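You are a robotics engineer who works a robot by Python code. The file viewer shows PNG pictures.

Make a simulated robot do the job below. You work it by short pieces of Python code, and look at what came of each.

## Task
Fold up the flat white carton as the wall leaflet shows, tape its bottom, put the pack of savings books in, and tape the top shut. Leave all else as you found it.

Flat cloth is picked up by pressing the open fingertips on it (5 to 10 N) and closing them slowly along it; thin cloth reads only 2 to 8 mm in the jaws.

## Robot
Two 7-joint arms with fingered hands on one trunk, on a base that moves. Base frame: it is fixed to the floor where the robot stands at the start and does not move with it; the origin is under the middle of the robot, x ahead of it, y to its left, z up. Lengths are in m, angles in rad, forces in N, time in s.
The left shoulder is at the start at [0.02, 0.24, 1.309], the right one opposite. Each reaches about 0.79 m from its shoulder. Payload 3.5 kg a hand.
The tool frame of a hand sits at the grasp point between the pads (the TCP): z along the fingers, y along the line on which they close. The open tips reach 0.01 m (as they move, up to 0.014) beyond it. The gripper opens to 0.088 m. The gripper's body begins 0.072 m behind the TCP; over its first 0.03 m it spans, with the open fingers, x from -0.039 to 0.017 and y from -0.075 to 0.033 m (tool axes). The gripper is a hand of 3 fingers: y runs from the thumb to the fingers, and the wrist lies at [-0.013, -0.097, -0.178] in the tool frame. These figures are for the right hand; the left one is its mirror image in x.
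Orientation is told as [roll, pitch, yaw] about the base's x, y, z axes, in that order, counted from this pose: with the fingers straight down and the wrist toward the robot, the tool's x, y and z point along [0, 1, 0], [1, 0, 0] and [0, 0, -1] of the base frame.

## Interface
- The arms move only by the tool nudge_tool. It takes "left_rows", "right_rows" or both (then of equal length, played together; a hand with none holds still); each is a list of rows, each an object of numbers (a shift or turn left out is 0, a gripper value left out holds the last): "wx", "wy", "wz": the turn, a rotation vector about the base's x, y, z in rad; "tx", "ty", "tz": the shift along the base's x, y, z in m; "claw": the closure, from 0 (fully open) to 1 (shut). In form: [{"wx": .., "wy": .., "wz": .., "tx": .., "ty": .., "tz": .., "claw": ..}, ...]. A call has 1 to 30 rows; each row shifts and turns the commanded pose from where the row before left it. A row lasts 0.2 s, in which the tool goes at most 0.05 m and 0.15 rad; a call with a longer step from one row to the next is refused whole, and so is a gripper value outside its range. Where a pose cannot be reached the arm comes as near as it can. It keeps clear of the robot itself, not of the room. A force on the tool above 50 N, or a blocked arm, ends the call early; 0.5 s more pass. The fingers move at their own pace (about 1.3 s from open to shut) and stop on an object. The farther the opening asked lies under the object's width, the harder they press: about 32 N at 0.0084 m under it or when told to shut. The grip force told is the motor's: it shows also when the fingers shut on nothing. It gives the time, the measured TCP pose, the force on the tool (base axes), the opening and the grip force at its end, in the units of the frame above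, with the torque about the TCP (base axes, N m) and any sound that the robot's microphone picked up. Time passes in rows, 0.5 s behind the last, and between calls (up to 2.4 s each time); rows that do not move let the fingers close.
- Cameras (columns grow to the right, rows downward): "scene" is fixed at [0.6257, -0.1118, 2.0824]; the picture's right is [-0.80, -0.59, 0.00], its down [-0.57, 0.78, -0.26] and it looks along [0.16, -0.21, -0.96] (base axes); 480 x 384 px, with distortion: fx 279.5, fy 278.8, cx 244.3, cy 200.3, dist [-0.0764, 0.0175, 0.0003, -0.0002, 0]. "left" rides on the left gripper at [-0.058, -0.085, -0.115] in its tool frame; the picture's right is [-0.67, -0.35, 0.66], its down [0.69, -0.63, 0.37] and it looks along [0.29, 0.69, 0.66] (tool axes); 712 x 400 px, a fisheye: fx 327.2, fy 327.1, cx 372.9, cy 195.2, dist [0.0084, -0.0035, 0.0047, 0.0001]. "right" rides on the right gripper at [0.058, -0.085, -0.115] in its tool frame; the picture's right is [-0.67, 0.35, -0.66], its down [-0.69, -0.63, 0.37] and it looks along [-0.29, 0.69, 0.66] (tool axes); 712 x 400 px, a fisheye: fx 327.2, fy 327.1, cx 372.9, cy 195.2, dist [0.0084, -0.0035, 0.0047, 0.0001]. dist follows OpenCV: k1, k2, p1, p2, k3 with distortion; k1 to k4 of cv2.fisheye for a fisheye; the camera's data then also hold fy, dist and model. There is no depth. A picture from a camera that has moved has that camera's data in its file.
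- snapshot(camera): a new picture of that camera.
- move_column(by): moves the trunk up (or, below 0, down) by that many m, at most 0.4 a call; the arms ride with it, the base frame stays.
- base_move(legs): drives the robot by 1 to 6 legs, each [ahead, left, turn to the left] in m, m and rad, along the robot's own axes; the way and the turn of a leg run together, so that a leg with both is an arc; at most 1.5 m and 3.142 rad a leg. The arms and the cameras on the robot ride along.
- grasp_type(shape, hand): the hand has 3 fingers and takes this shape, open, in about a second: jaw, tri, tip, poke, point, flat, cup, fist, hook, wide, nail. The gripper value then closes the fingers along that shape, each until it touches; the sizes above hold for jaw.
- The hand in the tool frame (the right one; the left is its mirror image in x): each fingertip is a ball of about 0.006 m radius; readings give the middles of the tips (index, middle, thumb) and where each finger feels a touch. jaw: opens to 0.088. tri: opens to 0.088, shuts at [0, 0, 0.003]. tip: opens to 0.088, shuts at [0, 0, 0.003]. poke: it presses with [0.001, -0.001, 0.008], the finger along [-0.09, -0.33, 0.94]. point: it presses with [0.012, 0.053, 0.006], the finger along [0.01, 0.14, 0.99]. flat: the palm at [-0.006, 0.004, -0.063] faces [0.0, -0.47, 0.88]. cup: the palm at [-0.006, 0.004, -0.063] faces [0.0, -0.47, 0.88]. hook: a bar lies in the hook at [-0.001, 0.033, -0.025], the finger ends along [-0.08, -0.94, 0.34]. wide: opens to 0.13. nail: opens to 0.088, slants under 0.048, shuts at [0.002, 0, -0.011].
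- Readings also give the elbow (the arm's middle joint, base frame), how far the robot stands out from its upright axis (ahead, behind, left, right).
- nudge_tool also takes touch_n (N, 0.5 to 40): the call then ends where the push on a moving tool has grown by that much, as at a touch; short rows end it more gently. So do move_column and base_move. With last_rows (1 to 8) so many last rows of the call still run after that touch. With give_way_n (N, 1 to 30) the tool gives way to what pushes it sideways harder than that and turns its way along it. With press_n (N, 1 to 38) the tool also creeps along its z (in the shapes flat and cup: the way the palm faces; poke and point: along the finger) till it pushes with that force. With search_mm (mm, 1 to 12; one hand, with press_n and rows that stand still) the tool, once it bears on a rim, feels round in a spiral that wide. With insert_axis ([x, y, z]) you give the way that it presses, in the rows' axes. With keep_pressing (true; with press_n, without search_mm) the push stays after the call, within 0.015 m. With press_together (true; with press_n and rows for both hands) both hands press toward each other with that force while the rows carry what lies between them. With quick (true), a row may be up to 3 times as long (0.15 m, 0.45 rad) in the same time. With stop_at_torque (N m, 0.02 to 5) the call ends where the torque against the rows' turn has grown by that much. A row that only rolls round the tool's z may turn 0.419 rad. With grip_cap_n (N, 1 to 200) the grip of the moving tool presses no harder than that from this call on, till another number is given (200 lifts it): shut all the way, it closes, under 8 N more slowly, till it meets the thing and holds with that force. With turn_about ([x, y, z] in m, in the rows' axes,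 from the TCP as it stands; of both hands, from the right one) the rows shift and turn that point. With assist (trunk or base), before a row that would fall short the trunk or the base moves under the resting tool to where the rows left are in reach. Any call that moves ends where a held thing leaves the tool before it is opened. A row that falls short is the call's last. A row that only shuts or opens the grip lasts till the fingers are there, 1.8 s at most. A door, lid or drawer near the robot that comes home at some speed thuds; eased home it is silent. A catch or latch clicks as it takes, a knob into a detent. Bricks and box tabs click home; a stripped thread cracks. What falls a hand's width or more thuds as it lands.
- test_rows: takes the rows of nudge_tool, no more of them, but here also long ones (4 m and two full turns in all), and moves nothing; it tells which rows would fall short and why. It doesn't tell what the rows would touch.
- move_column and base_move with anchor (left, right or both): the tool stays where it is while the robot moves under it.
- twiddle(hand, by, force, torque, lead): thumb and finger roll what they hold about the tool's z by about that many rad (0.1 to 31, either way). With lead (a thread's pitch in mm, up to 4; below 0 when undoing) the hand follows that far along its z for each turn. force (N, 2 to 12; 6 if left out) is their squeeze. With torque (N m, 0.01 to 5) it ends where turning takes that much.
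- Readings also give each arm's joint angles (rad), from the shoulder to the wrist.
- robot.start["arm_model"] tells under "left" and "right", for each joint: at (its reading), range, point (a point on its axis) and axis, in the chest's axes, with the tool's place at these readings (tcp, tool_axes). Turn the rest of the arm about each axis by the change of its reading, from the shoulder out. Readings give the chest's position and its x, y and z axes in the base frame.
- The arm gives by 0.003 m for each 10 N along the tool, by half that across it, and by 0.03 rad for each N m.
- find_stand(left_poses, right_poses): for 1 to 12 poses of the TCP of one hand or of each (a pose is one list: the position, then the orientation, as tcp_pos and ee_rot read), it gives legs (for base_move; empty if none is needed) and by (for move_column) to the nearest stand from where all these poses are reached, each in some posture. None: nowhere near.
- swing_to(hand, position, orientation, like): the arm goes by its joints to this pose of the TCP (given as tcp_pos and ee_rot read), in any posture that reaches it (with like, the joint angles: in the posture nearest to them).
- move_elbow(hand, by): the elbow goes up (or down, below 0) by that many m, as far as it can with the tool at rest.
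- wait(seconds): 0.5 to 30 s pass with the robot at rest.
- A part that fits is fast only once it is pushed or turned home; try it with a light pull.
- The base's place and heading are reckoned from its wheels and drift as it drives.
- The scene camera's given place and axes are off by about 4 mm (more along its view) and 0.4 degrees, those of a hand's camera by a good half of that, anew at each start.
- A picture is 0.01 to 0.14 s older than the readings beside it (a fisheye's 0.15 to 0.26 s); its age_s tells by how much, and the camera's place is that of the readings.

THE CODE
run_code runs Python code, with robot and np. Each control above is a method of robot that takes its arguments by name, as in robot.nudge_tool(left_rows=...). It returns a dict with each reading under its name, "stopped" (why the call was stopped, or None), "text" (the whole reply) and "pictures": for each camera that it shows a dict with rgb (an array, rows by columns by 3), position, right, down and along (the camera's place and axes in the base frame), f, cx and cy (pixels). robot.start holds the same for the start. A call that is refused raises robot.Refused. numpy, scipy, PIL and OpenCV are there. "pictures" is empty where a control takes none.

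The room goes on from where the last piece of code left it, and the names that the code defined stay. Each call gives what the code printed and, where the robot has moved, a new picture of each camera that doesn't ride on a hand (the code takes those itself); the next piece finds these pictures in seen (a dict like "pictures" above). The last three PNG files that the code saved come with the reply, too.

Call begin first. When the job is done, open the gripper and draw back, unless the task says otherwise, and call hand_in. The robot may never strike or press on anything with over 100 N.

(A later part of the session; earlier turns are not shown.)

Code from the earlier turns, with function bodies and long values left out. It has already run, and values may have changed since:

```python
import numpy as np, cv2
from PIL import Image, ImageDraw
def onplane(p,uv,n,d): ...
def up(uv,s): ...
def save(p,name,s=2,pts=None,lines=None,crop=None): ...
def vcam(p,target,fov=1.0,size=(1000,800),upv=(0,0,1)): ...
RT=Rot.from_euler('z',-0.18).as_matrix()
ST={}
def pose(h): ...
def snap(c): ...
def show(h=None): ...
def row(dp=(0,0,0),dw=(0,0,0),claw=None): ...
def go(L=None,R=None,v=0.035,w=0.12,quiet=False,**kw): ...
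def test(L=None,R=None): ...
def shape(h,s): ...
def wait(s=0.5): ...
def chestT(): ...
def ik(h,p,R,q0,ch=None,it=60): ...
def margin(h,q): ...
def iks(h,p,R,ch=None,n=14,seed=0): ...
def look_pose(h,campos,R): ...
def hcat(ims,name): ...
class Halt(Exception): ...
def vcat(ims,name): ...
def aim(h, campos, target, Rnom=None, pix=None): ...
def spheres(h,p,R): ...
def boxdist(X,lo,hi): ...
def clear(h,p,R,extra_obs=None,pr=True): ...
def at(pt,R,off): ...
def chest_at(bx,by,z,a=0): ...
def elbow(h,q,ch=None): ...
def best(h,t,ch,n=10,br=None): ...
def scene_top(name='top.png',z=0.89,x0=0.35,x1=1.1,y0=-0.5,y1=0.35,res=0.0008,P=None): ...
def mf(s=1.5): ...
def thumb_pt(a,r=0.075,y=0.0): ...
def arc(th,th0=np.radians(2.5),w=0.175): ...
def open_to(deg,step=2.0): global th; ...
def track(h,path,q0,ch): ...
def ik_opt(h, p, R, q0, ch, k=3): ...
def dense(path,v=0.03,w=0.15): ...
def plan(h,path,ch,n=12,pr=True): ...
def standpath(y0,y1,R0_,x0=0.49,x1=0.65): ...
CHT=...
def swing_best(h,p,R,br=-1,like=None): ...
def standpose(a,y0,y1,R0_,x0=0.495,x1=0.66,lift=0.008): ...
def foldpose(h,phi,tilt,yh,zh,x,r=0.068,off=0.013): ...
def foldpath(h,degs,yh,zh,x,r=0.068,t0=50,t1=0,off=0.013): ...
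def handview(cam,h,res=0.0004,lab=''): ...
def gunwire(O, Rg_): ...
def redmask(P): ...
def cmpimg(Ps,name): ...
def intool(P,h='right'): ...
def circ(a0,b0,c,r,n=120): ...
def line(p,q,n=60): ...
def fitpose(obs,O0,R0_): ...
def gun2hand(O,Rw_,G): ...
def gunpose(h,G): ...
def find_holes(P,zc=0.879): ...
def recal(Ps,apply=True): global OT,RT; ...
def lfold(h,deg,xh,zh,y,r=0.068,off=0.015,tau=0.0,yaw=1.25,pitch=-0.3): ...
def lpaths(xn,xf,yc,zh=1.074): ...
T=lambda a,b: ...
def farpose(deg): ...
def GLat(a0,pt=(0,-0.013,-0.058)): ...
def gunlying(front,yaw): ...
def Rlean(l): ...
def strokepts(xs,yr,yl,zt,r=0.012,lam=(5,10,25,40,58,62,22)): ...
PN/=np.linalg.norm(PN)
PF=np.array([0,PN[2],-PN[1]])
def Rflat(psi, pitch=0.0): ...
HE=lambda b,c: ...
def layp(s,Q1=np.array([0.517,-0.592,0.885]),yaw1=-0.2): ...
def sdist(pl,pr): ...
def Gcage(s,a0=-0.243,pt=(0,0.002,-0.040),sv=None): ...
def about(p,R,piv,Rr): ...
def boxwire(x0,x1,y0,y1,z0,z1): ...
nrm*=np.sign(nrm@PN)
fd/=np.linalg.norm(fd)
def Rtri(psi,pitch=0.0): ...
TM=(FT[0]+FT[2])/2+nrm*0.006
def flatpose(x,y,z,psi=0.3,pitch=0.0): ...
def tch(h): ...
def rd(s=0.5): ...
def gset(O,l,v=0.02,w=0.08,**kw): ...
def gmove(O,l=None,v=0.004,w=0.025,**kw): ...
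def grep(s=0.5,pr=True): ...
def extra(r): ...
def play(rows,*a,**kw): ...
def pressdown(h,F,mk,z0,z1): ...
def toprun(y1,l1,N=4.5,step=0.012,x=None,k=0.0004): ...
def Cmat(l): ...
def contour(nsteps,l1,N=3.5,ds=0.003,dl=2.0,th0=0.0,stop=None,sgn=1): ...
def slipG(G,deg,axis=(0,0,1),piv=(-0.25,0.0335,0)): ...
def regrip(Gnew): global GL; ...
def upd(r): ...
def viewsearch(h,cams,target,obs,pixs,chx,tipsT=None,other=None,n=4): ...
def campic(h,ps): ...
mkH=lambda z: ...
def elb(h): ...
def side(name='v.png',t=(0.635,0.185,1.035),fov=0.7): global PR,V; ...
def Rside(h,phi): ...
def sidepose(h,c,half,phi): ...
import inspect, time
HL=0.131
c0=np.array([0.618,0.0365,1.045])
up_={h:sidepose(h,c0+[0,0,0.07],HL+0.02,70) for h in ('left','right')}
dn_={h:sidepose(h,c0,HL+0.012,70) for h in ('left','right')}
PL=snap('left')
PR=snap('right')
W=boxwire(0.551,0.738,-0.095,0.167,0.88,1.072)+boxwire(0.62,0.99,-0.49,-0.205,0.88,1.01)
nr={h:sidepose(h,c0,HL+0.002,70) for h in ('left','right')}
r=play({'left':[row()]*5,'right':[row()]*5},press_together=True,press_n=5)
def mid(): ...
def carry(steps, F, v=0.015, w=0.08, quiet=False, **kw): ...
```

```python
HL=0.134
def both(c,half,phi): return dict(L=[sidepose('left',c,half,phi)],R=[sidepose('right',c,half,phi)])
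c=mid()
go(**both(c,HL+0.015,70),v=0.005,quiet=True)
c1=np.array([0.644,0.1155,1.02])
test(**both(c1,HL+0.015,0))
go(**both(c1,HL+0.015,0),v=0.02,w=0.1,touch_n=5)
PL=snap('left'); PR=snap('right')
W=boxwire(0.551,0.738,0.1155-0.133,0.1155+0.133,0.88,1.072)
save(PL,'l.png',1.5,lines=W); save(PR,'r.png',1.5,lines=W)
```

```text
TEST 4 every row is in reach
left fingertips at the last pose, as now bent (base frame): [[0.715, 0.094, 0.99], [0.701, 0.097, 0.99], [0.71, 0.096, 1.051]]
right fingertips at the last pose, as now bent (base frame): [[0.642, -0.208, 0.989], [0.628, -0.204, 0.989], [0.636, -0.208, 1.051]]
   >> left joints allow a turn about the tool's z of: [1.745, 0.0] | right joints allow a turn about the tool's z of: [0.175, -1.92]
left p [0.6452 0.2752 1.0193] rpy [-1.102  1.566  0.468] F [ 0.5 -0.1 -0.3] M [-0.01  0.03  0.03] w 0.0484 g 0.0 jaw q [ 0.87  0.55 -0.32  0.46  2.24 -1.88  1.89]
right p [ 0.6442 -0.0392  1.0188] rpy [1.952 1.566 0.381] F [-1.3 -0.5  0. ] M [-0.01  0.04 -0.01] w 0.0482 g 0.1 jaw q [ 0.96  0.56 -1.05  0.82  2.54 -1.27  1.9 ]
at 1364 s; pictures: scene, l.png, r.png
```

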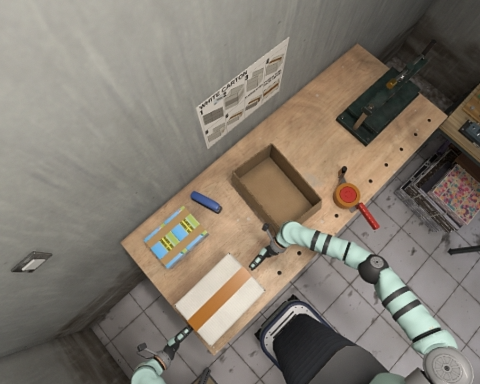

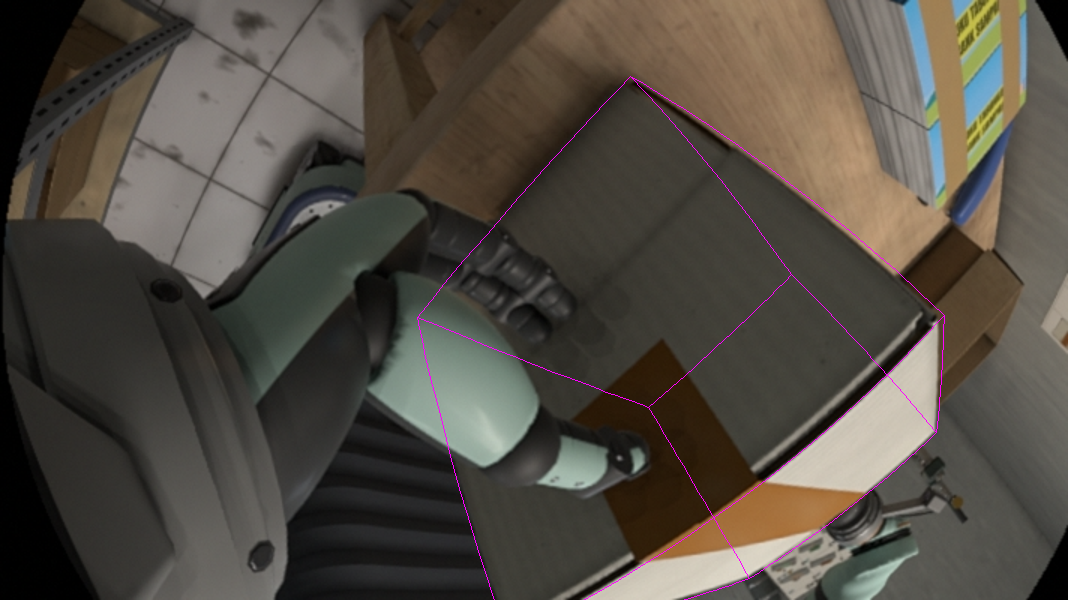

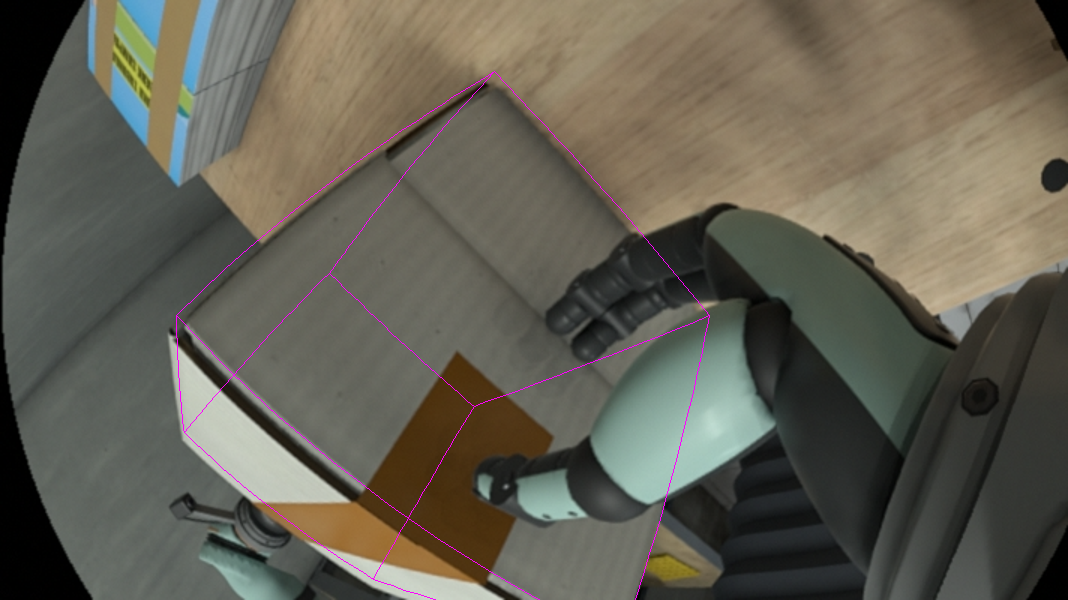

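```python
go(**both(c1,HL+0.001,0),v=0.003,touch_n=4,ok=True,quiet=True)
carry([((0,0,0),(0,0,0))]*5,7)
rad=np.radians
carry([((-0.01,0,0.03),(0,0,0)),((-0.01,0,0.035),(0,-rad(12),0)),((-0.015,0,0.0),(0,-rad(33),0))],7,v=0.01,w=0.06)
PR=snap('right'); save(PR,'r.png',1.5)
```

```text
left p [0.6433 0.2579 1.0214] rpy [-0.867  1.566  0.707] F [-0.6  7.6  0.5] M [ 0.15 -0.05  0.03] w 0.0479 g 0.0 jaw q [ 0.82  0.55 -0.33  0.6   2.22 -1.84  1.96]
right p [ 0.6444 -0.029   1.0199] rpy [ 0.921  1.565 -0.65 ] F [ 0.  -8.2 -1.2] M [-0.1  -0.01  0.02] w 0.0481 g 0.0 jaw q [ 0.94  0.52 -0.96  0.84  2.43 -1.29  1.96]
mid [0.6439 0.1144 1.0206] gap 0.2869 (array([0.6, 7.7, 1.1]), array([-0.1, -7.8, -0.6])) [[True, True, True], [False, True, True]]
left p [0.6091 0.257  1.0868] rpy [-1.57   0.788  0.001] F [-0.2  6.2 -1.4] M [-0.08  0.01 -0.07] w 0.0488 g 0.0 jaw q [ 0.37  0.57 -0.02  1.4   1.97 -1.41  1.51]
right p [ 0.6092 -0.0285  1.0873] rpy [ 1.566  0.788 -0.005] F [ 0.1 -7.6 -0.5] M [ 0.08 -0.02  0.09] w 0.045 g 0.7 jaw q [ 0.64  0.75 -0.79  1.54  1.85 -0.64  1.6 ]
mid [0.6091 0.1143 1.087 ] gap 0.2855 (array([ 0.1,  7.2, -0.2]), array([ 0.1, -7.5, -0.5])) [[False, True, True], [True, True, True]]
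at 1372 s; pictures: scene, r.png
```

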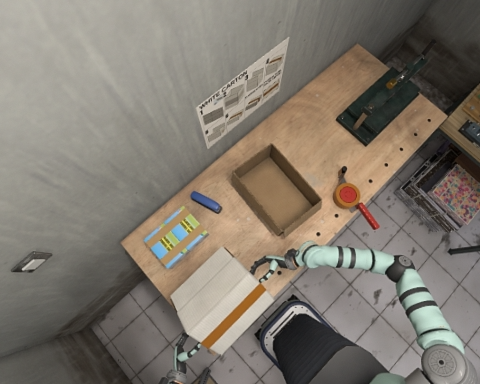

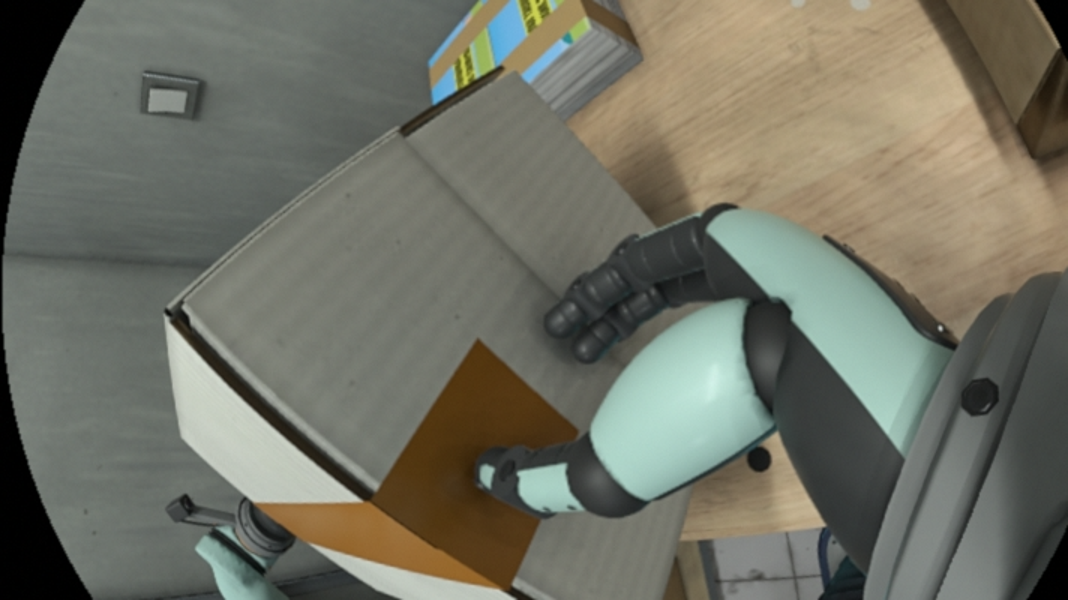

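```python
carry([((-0.009,0,-0.04),(0,-rad(45),0)),((0,0,-0.06),(0,0,0))],7,v=0.01,w=0.06)
for k in range(10):
    f=rd(0.5); 
    print(round(mid()[2],4),f)
    if f[0][2]+f[1][2]>0.3 or mid()[2]<0.970: break
    carry([((0,0,-0.0025),(0,0,0))],7,quiet=True)
PR=snap('right'); save(PR,'r.png',1.5)
```

```text
left p [0.5987 0.2585 0.9874] rpy [-1.568  0.     0.008] F [1.2 6.2 2.3] M [ 0.05 -0.07  0.1 ] w 0.0472 g 0.1 jaw q [ 0.37  0.24  0.34  0.89  2.21 -1.48  0.14]
right p [ 0.5988 -0.0276  0.9855] rpy [ 1.572  0.    -0.003] F [-0.3 -6.7 -0.9] M [-0.02 -0.07  0.02] w 0.0463 g 0.1 jaw q [ 0.34  0.16 -0.15  1.03  2.28 -0.95 -0.08]
mid [0.5988 0.1154 0.9864] gap 0.286 (array([0.2, 6.9, 1.2]), array([-0.3, -7. , -0.8])) [[False, True, True], [True, True, True]]
0.9864 (array([0.3, 7.5, 0.7]), array([-0.1, -7.6, -0.9]))
0.9841 (array([-0.5,  6.7,  1.5]), array([-0.5, -7. , -0.4]))
at 1379 s; pictures: scene, r.png
```

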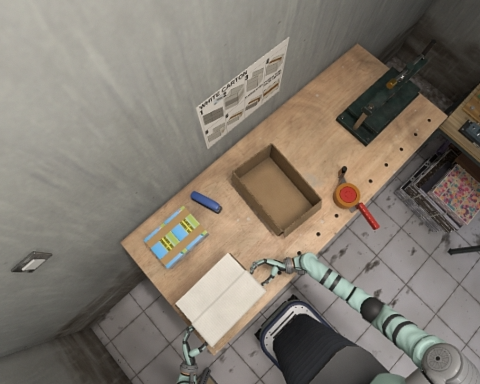

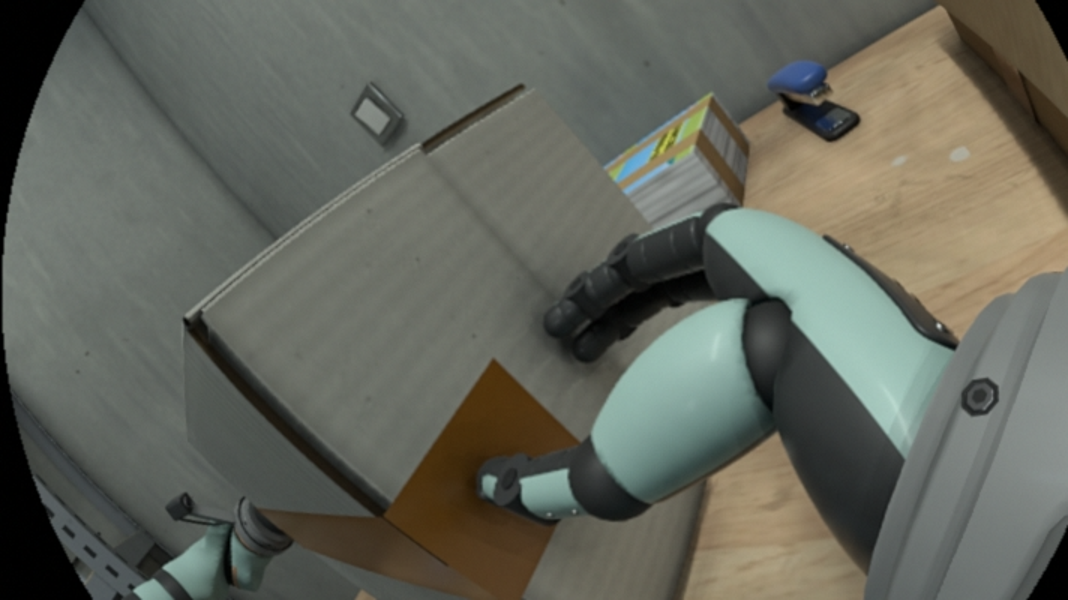

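```python
for uv in [(186,318),(420,147),(523,86),(530,92)]:
    print(uv,np.round(onplane(PR,up(uv,1.5),np.array([0,1,0.]),-0.018),4))
PL=snap('left'); save(PL,'l.png',1.5,lines=boxwire(0.548,0.742,-0.018,0.249,0.88,1.066))
save(PR,'r.png',1.5,lines=boxwire(0.548,0.742,-0.018,0.249,0.88,1.066))
print(rd(1.5))
```

```text
(186, 318) [ 0.5448 -0.018   1.0708]
(420, 147) [ 0.6455 -0.018   1.0637]
(523, 86) [ 0.7284 -0.018   1.0586]
(530, 92) [ 0.7293 -0.018   1.0541]
(array([-0.5,  6.7,  1.5]), array([-0.2, -7.1, -0.5]))
at 1381 s; pictures: scene, l.png, r.png
```

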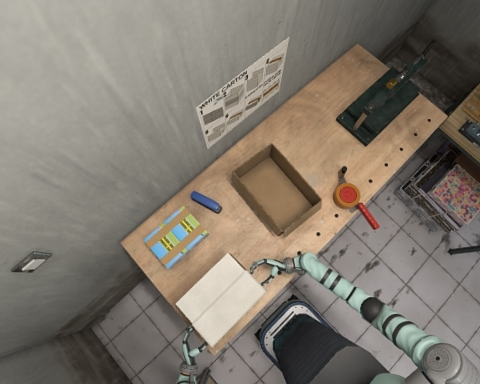

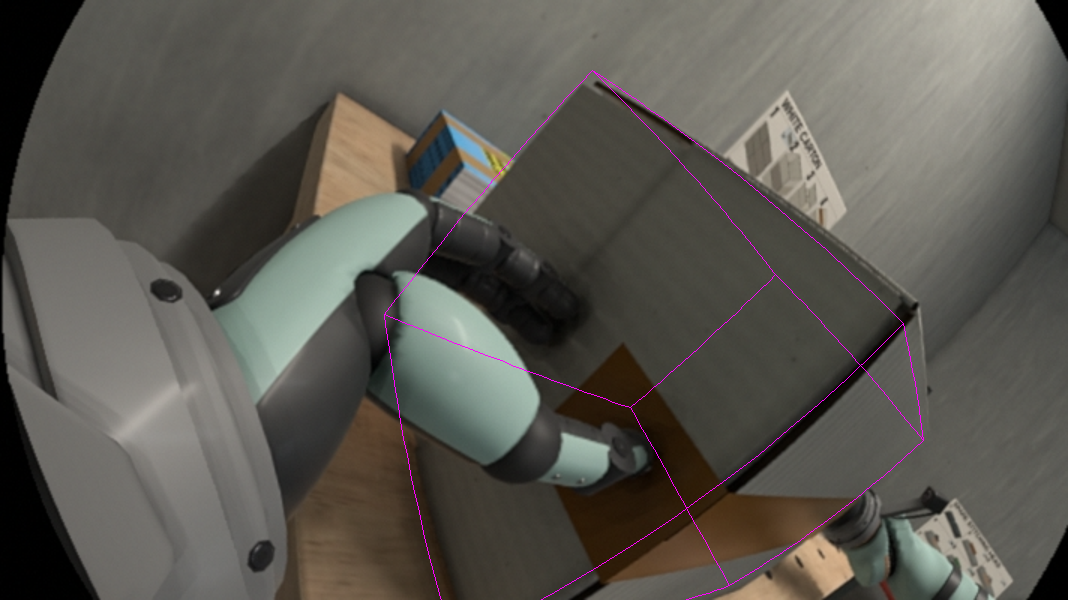

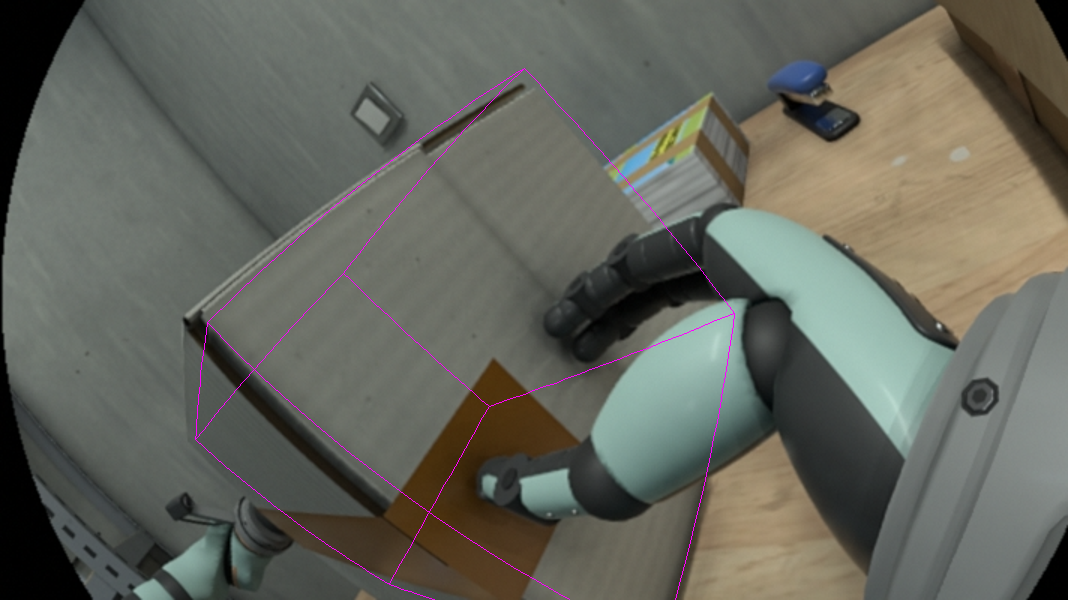

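```python
carry([((0,0,-0.006),(0,0,0))],6,v=0.002)
c=mid()
go(**both(c,HL+0.002,90),v=0.001,quiet=True); go(**both(c,HL+0.015,90),v=0.005,quiet=True)
PR=snap('right')
for_=[(186,318)]
c2=np.array([0.600,0.1155,0.985])
print([clear('right',*p,pr=False) for p in dense([sidepose('right',c,HL+0.015,90),sidepose('right',c2+[0,0,0.01],HL+0.015,40),sidepose('right',c2,HL+0.012,-10)])])
save(PR,'r.png',1.5,lines=boxwire(0.548,0.742,-0.018,0.249,0.88,1.066))
```

```text
left p [0.5988 0.2592 0.9795] rpy [-1.567  0.     0.009] F [0.7 6.  1.7] M [ 0.01 -0.06  0.1 ] w 0.0474 g 0.0 jaw q [ 0.39  0.24  0.34  0.83  2.22 -1.49  0.1 ]
right p [ 0.5993 -0.028   0.978 ] rpy [ 1.573  0.    -0.002] F [-1.  -6.9  0.8] M [0.   0.   0.07] w 0.0466 g 0.0 jaw q [ 0.35  0.14 -0.14  0.98  2.29 -0.98 -0.11]
mid [0.599  0.1156 0.9787] gap 0.2872 (array([-0.3,  5.8,  1.3]), array([-1.1, -6.3,  0.7])) [[False, True, True], [True, True, True]]
[(0.027, 'table', 'wrist'), (0.044, 'table', 'wrist'), (0.051, 'brown', 'flange'), (0.05, 'brown', 'flange'), (0.048, 'brown', 'flange'), (0.045, 'brown', 'flange'), (0.043, 'brown', 'flange'), (0.041, 'brown', 'flange'), (0.038, 'brown', 'flange'), (0.033, 'brown', 'wrist'), (0.027, 'brown', 'wrist'), (0.022, 'brown', 'wrist'), (0.017, 'brown', 'wrist')]
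at 1385 s; pictures: scene, r.png
```

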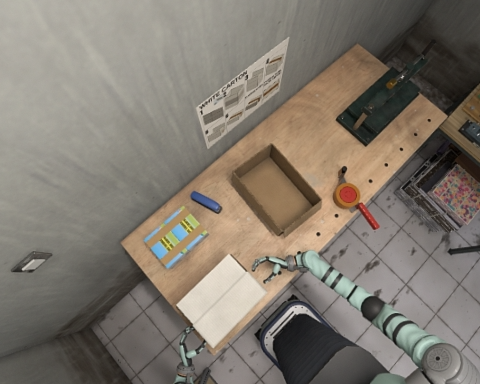

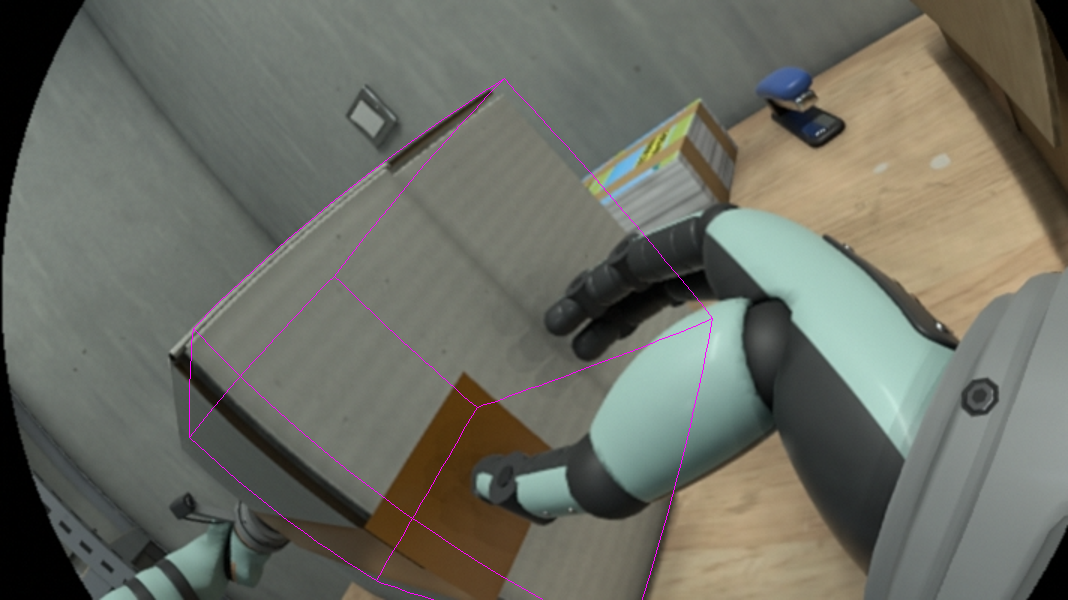

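```python
c2=np.array([0.611,0.1155,0.988])
pl=lambda h:[sidepose(h,c2+[0,0,0.01],HL+0.015,40),sidepose(h,c2,HL+0.012,-10)]
print([clear('right',*p,pr=False) for p in pl('right')])
test(L=pl('left'),R=pl('right'))
go(L=pl('left'),R=pl('right'),v=0.02,w=0.1,touch_n=5)
go(**both(c2,HL+0.001,-10),v=0.003,touch_n=4,ok=True,quiet=True)
carry([((0,0,0),(0,0,0))]*5,9)
PR=snap('right'); save(PR,'r.png',1.5,lines=boxwire(0.539,0.731,-0.018,0.249,0.88,1.066))
for k,v in (CHT.items() if isinstance(CHT,dict) else enumerate(CHT)): print(k,v)
```

```text
[(0.035, 'brown', 'flange'), (0.018, 'brown', 'wrist')]
TEST 6 every row is in reach
left fingertips at the last pose, as now bent (base frame): [[0.674, 0.099, 0.957], [0.66, 0.102, 0.959], [0.679, 0.098, 1.018]]
right fingertips at the last pose, as now bent (base frame): [[0.604, -0.198, 0.958], [0.59, -0.195, 0.96], [0.609, -0.2, 1.018]]
   >> left joints allow a turn about the tool's z of: [1.92, 0.0] | right joints allow a turn about the tool's z of: [0.175, -2.094]
left p [0.6091 0.2693 0.9881] rpy [ 1.587  1.398 -3.133] F [-0.3  0.1 -0.1] M [-0.01  0.02  0.  ] w 0.0474 g 0.0 jaw q [ 0.79  0.54 -0.34  0.51  2.28 -1.98  2.05]
right p [ 0.6102 -0.0425  0.9884] rpy [-1.562  1.395 -3.136] F [0.5 0.  0.2] M [-0.02 -0.01 -0.03] w 0.0486 g 0.1 jaw q [ 0.87  0.52 -0.94  0.83  2.46 -1.41  2.08]
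left p [0.6114 0.259  0.9866] rpy [1.539 1.395 3.117] F [-0.6 10.5 -1. ] M [ 0.01 -0.03 -0.01] w 0.0477 g 0.0 jaw q [ 0.78  0.53 -0.35  0.56  2.26 -1.94  2.08]
right p [ 0.6131 -0.0271  0.9869] rpy [-1.55   1.395 -3.124] F [ 0.  -9.5  0.5] M [0.01 0.02 0.02] w 0.0486 g 0.0 jaw q [ 0.87  0.5  -0.94  0.83  2.44 -1.39  2.09]
mid [0.6122 0.116  0.9867] gap 0.2862 (array([ 0.3,  9.5, -1.2]), array([ -0.4, -10. ,   0.9])) [[False, True, True], [False, True, True]]
0 [ 1.381 -0.02   0.   ]
1 [ 1.33   -0.0256  0.0089]
2 [ 1.308 -0.023  0.017]
3 [ 1.275 -0.024  0.033]
4 [ 1.2035 -0.004   0.085 ]
5 [1.12   0.0206 0.175 ]
6 [1.   0.07 0.32]
at 1392 s; pictures: scene, r.png
```

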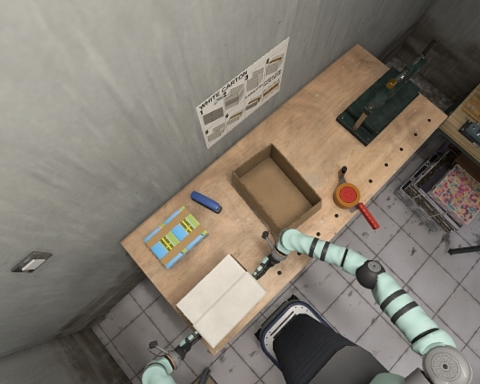

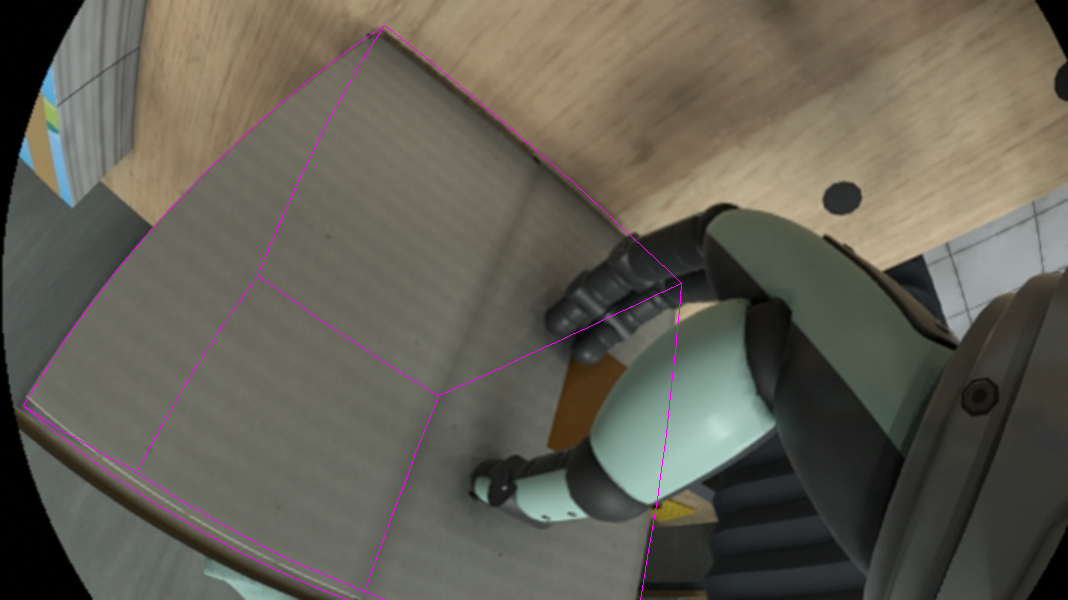

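```python
carry([((0,0,0.025),(0,0,0)),((0,0,0.03),(0,-rad(15),0)),((-0.01,-0.008,0.0),(0,-rad(35),0)),((-0.01,-0.008,-0.04),(0,-rad(40),0)),((0,0,-0.028),(0,0,0))],9,v=0.012,w=0.08)
PR=snap('right'); PL=snap('left'); m=mid()
W=boxwire(m[0]+0.014-0.093,m[0]+0.014+0.093,m[1]-0.133,m[1]+0.133,m[2]-0.073,m[2]+0.119)
save(PR,'r.png',1.5,lines=W); save(PL,'l.png',1.5,lines=W)
```

```text
left p [0.5922 0.242  0.9747] rpy [-1.57   0.181  0.005] F [ 0.4  9.6 -0.6] M [0.09 0.04 0.13] w 0.0478 g 0.1 jaw q [ 0.32  0.23  0.26  0.99  2.1  -1.38  0.33]
right p [ 0.5936 -0.0441  0.9753] rpy [ 1.569  0.173 -0.001] F [-0.7 -9.1 -0.4] M [-0.06 -0.05 -0.05] w 0.0487 g 0.0 jaw q [ 0.3   0.24 -0.22  1.11  2.18 -0.89  0.17]
mid [0.5929 0.099  0.975 ] gap 0.286 (array([ 0.3,  8.3, -0.8]), array([ 0. , -8.2, -1.1])) [[False, True, True], [False, True, True]]
at 1399 s; pictures: scene, r.png, l.png
```

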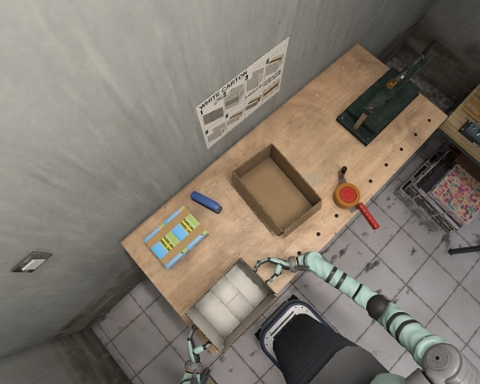

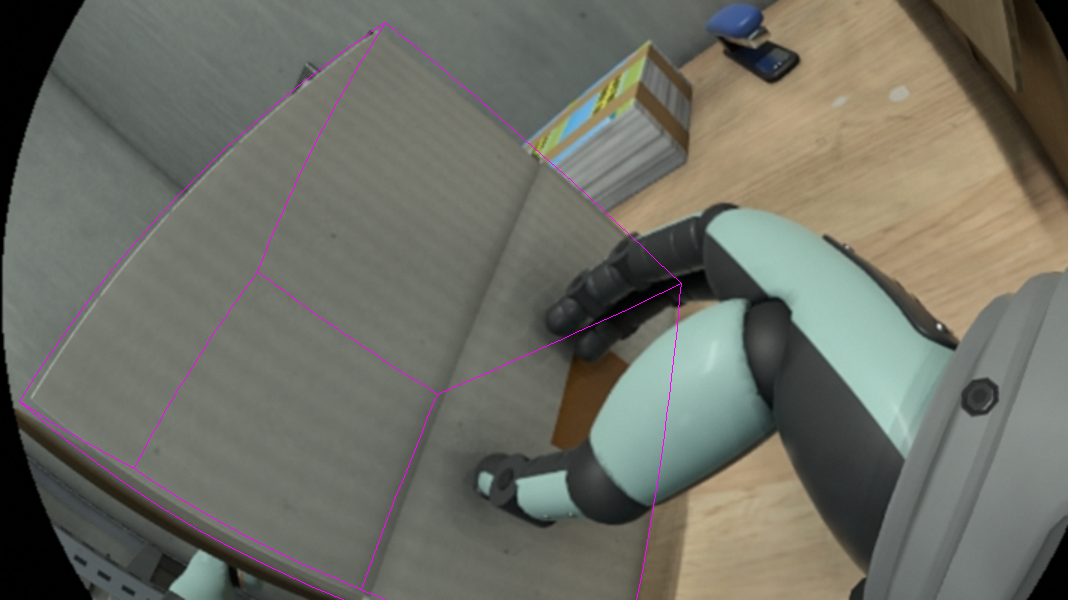

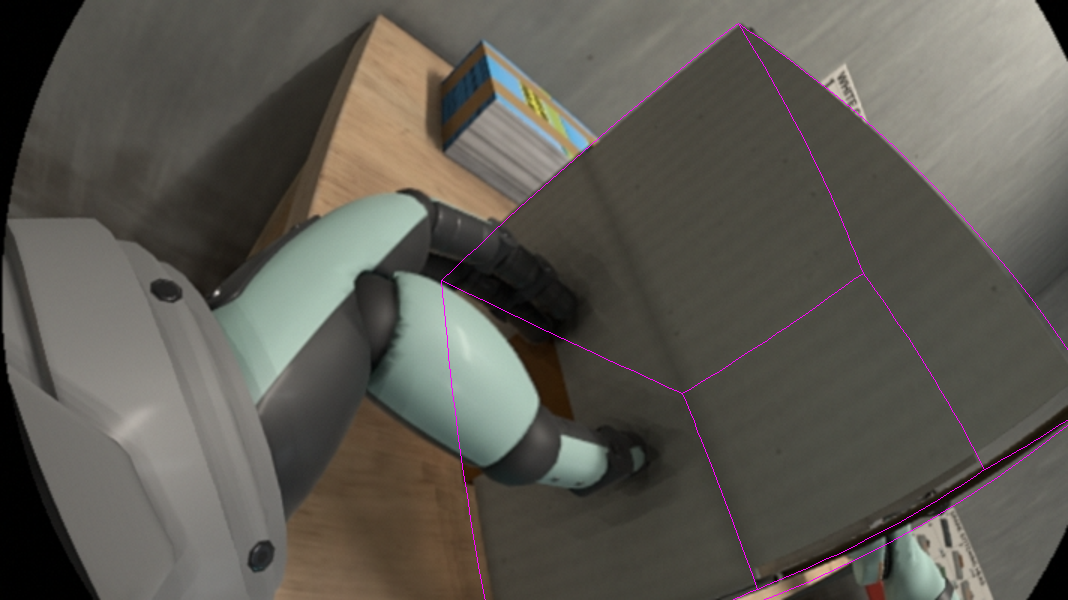

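```python
carry([((-0.005,0,-0.015),(0,0,0))],8,v=0.005,quiet=True)
for k in range(8):
    f=rd(0.5); print(round(mid()[2],4),f)
    if f[0][2]+f[1][2]>0.8 or mid()[2]<0.950: break
    carry([((0,0,-0.002),(0,0,0))],8,quiet=True)
c=mid()
go(**both(c,HL+0.002,80),v=0.001,quiet=True); go(**both(c,HL+0.02,80),v=0.005,quiet=True)
print('c',c); print(TM,PF,PN,fd,nrm)
print(Rtri(0.3,0.0))
print(clear('right',*pose('right')))
```

```text
0.9602 (array([ 0.2,  7.4, -0.8]), array([-0.1, -7.8, -0.9]))
0.9583 (array([-0.1,  8.4, -0.4]), array([-0.1, -8.9, -1.1]))
0.9567 (array([ 0. ,  6.5, -0.5]), array([-0.3, -7. , -0.4]))
0.9545 (array([ 0.5,  8.5, -0.5]), array([-0.8, -8.5,  0.1]))
0.952 (array([0.7, 7.3, 0. ]), array([-0.2, -7.2, -0.1]))
0.9516 (array([-0.1,  8.1,  2.4]), array([ 0.9, -8.9,  3.2]))
c [0.5873 0.0997 0.9516]
[ 0.0244  0.0574 -0.0213] [0.     0.8821 0.4711] [ 0.     -0.4711  0.8821] [0.0016 0.8674 0.4977] [ 0.0519 -0.4971  0.8662]
[[-0.2936  0.8214  0.489 ]
 [ 0.9545  0.2797  0.1033]
 [-0.0519  0.4971 -0.8662]]
clear right [(0.017, 'table', 'wrist'), (0.055, 'brown', 'flange'), (0.266, 'stapler', 'knuckle')]
(0.017, 'table', 'wrist')
at 1409 s; pictures: scene
```

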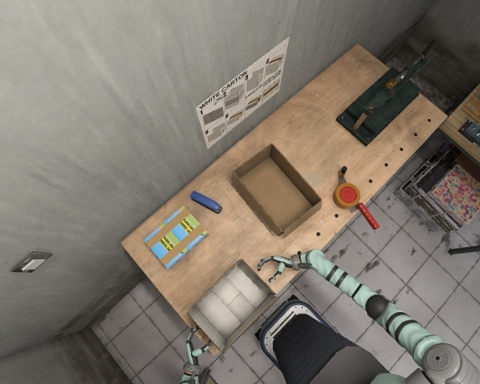

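```python
go(**both(c+[0,0,0.03],HL+0.035,70),v=0.01,quiet=True,touch_n=5)
go(**both(np.array([0.60,0.10,1.18]),HL+0.04,30),v=0.025,quiet=True,touch_n=5)
shape('left','flat'); shape('right','flat')
show()
for h in ('left','right'): print(h,ST[h+'_fingertips'])
PR=snap('right'); PL=snap('left'); save(PR,'r.png',1.5); save(PL,'l.png',1.5)
```

```text
left p [0.6    0.284  1.1789] rpy [-1.563  1.045  0.006] F [-0.5 -0.   0.2] M [-0.01 -0.01 -0.02] w 0.0 g 0.1 flat q [ 0.49  0.86 -0.13  1.5   2.22 -1.55  1.97]
right p [ 0.6013 -0.0869  1.1809] rpy [1.578 1.048 0.004] F [-0.1  0.8 -0.3] M [ 0.   -0.01  0.01] w 0.0002 g 0.1 flat q [ 0.75  0.98 -0.69  1.67  2.12 -0.98  1.99]
left [[-0.009, 0.0782, -0.0167], [0.0091, 0.0884, -0.0161], [-0.0341, 0.048, -0.0398]]
right [[0.0088, 0.0783, -0.0163], [-0.0093, 0.0836, -0.0107], [0.0398, 0.0434, -0.037]]
at 1421 s; pictures: scene, r.png, l.png
```

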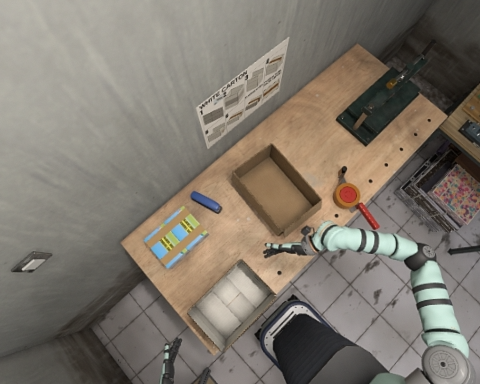

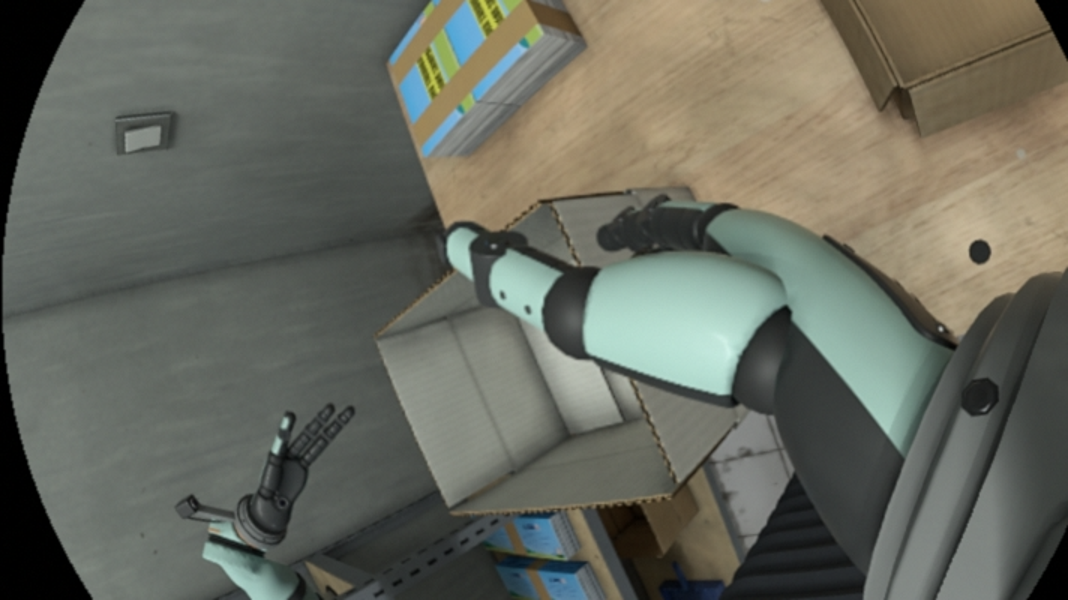

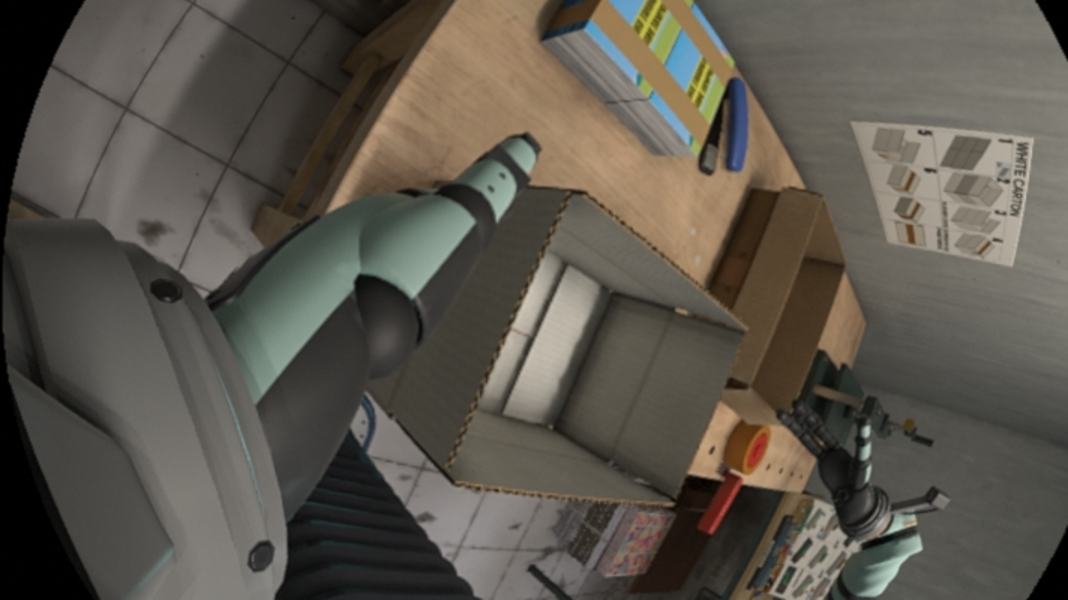

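```python
wait(0.5)
for h in ('left','right'):
    t=np.array(ST[h+'_fingertips']); print(h,t.tolist(),'f',np.round(t@PF,4),'n',np.round(t@PN,4))
PR=snap('right'); PL=snap('left')
W=boxwire(0.875,1.025,-0.005,0.205,0.88,0.948)+boxwire(0.508,0.694,-0.033,0.233,0.88,1.072)
save(PR,'r.png',1.5,lines=W); save(PL,'l.png',1.5,lines=W)
vr=vcam(PR,pose('left')[0]+[0,0.04,0],0.7); vl=vcam(PL,pose('right')[0]+[0,-0.04,0],0.7)
hcat([Image.fromarray(vr['rgb']).resize((750,600)),Image.fromarray(vl['rgb']).resize((750,600))],'hands.png')
```

```text
left [[-0.0092, 0.0772, -0.0153], [0.0091, 0.0884, -0.0161], [-0.0341, 0.048, -0.0398]] f [0.0609 0.0704 0.0236] n [-0.0499 -0.0558 -0.0577]
right [[0.0091, 0.0798, -0.0188], [-0.0095, 0.0893, -0.016], [0.0345, 0.0469, -0.0393]] f [0.0615 0.0712 0.0229] n [-0.0542 -0.0562 -0.0568]
at 1422 s; pictures: scene, r.png, l.png, hands.png
```

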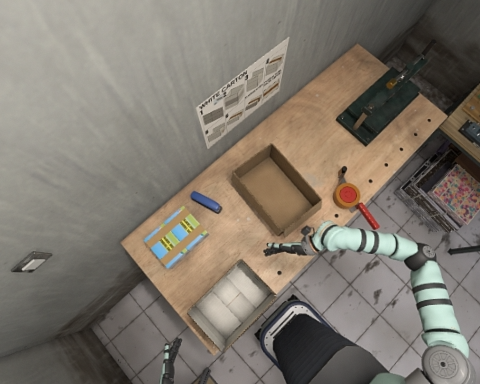

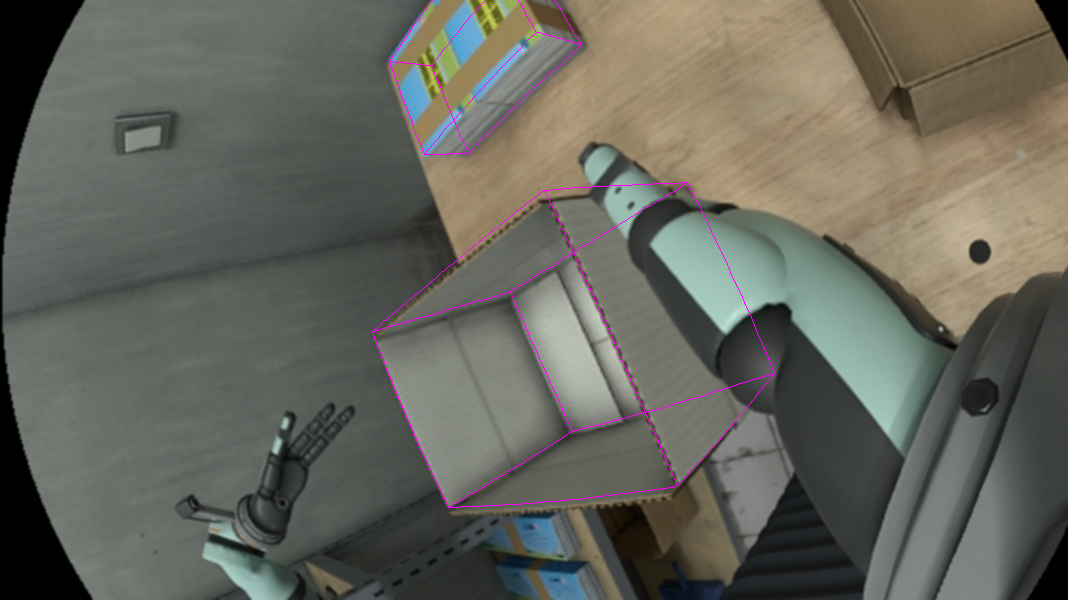

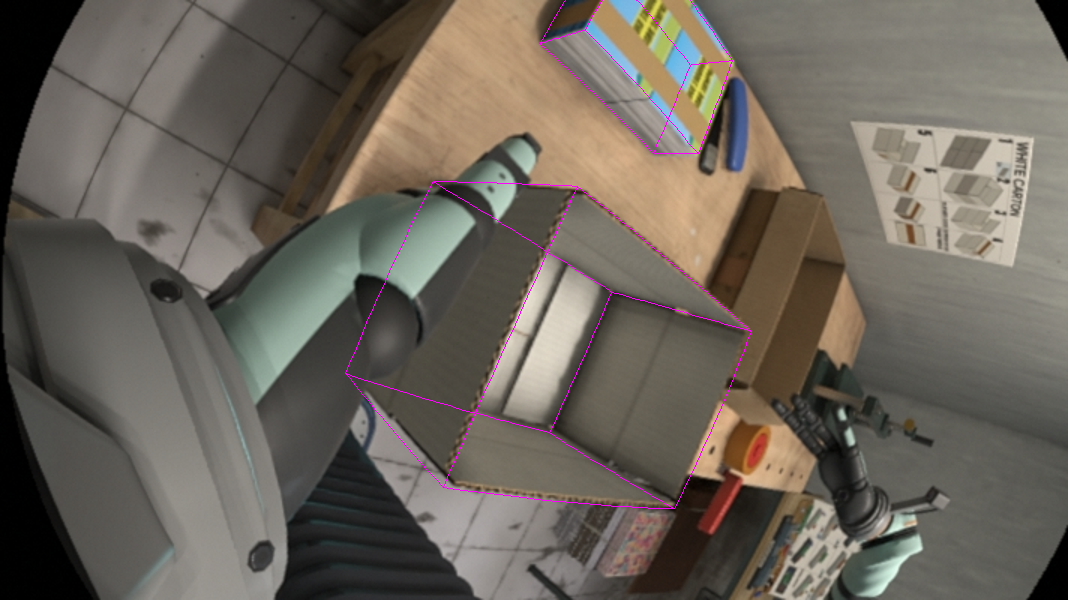

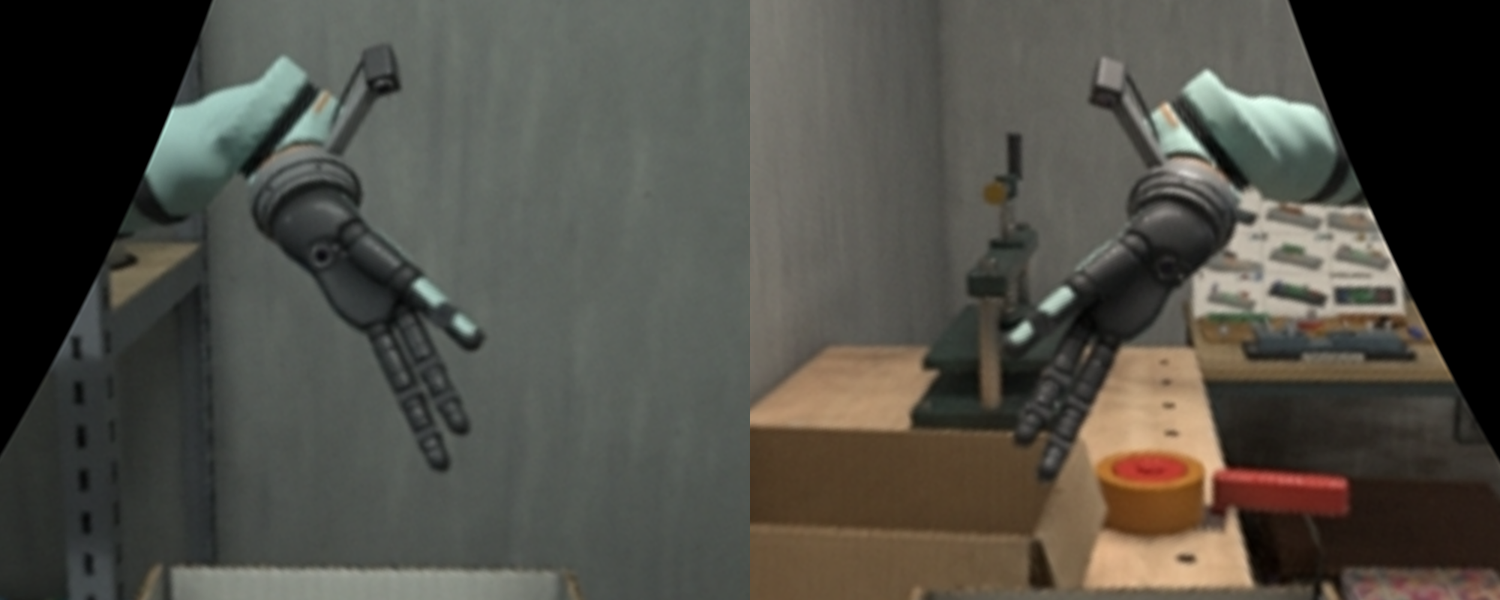

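```python
FT=np.array([0,0.0845,-0.0174])+0.006*PN   # pad point between the two finger tips (flat hand)
def Rflat(h,phi,t=0.0):
    s=1 if h=='right' else -1; phi=np.radians(phi); t=np.radians(t)
    f0=np.array([np.sin(phi),0,-np.cos(phi)]); n0=np.array([0,s,0.])
    f=f0*np.cos(t)+n0*np.sin(t); n=n0*np.cos(t)-f0*np.sin(t)
    A=np.c_[np.cross(PF,PN),PF,PN]; B=np.c_[np.cross(f,n),f,n]
    return B@A.T
def flatside(h,c,half,phi,t=3):
    s=-1 if h=='right' else 1
    return at(np.array(c,float)+[0,s*half,0],Rflat(h,phi,t),FT)
def bestm(h,ps,ch,n=6):
    S=iks(h,ps[0],ps[1],ch,n)
    if not len(S): return -1
    return round(max(margin(h,ik_opt(h,ps[0],ps[1],q,ch,k=6)[0]) for q in S[:3]),2)
t0=time.time()
for z in (1.34,1.2,1.1,1.0):
    ch=chest_at(0.18,0.04,z)
    for phi in (10,30,50,65):
        print(z,phi,[(x,bestm('left',flatside('left',[x,0.10,0.918],0.105,phi),ch),bestm('right',flatside('right',[x,0.10,0.918],0.105,phi),ch)) for x in (0.78,0.88,0.95)])
    print(time.time()-t0)
    if time.time()-t0>200: break
```

```text
1.34 10 [(0.78, np.float64(0.84), np.float64(0.71)), (0.88, -1, -1), (0.95, -1, -1)]
1.34 30 [(0.78, np.float64(0.85), np.float64(0.62)), (0.88, -1, -1), (0.95, -1, -1)]
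1.34 50 [(0.78, np.float64(0.91), np.float64(0.63)), (0.88, np.float64(0.74), np.float64(0.58)), (0.95, -1, -1)]
1.34 65 [(0.78, np.float64(0.87), np.float64(0.6)), (0.88, np.float64(0.68), np.float64(0.49)), (0.95, -1, -1)]
3.5453553199768066
1.2 10 [(0.78, np.float64(0.7), np.float64(0.66)), (0.88, -1, -1), (0.95, -1, -1)]
1.2 30 [(0.78, np.float64(0.49), np.float64(0.29)), (0.88, np.float64(0.8), np.float64(0.65)), (0.95, -1, -1)]
1.2 50 [(0.78, np.float64(0.65), np.float64(0.38)), (0.88, np.float64(0.92), np.float64(0.64)), (0.95, np.float64(0.89), np.float64(0.77))]
1.2 65 [(0.78, np.float64(0.64), np.float64(0.65)), (0.88, np.float64(0.95), np.float64(0.68)), (0.95, np.float64(0.93), np.float64(0.68))]
5.824058532714844
1.1 10 [(0.78, np.float64(0.89), np.float64(0.87)), (0.88, np.float64(0.82), np.float64(0.69)), (0.95, -1, -1)]
1.1 30 [(0.78, np.float64(0.61), np.float64(0.47)), (0.88, np.float64(0.74), np.float64(0.66)), (0.95, np.float64(0.86), np.float64(0.75))]
1.1 50 [(0.78, np.float64(0.39), np.float64(0.29)), (0.88, np.float64(0.7), np.float64(0.33)), (0.95, np.float64(0.84), np.float64(0.61))]
1.1 65 [(0.78, np.float64(0.33), np.float64(0.38)), (0.88, np.float64(0.73), np.float64(0.56)), (0.95, np.float64(1.0), np.float64(0.75))]
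7.937802314758301
1.0 10 [(0.78, np.float64(0.85), np.float64(0.92)), (0.88, np.float64(1.05), np.float64(0.96)), (0.95, -1, -1)]
1.0 30 [(0.78, np.float64(0.49), np.float64(0.55)), (0.88, np.float64(0.9), np.float64(0.83)), (0.95, np.float64(0.94), np.float64(0.92))]
1.0 50 [(0.78, np.float64(0.23), np.float64(0.2)), (0.88, np.float64(0.57), np.float64(0.36)), (0.95, np.float64(0.67), np.float64(0.5))]
1.0 65 [(0.78, np.float64(0.1), np.float64(0.19)), (0.88, np.float64(0.49), np.float64(0.25)), (0.95, np.float64(0.8), np.float64(0.43))]
10.740591764450073
at 1422 s; pictures: none, as the robot has not moved
```

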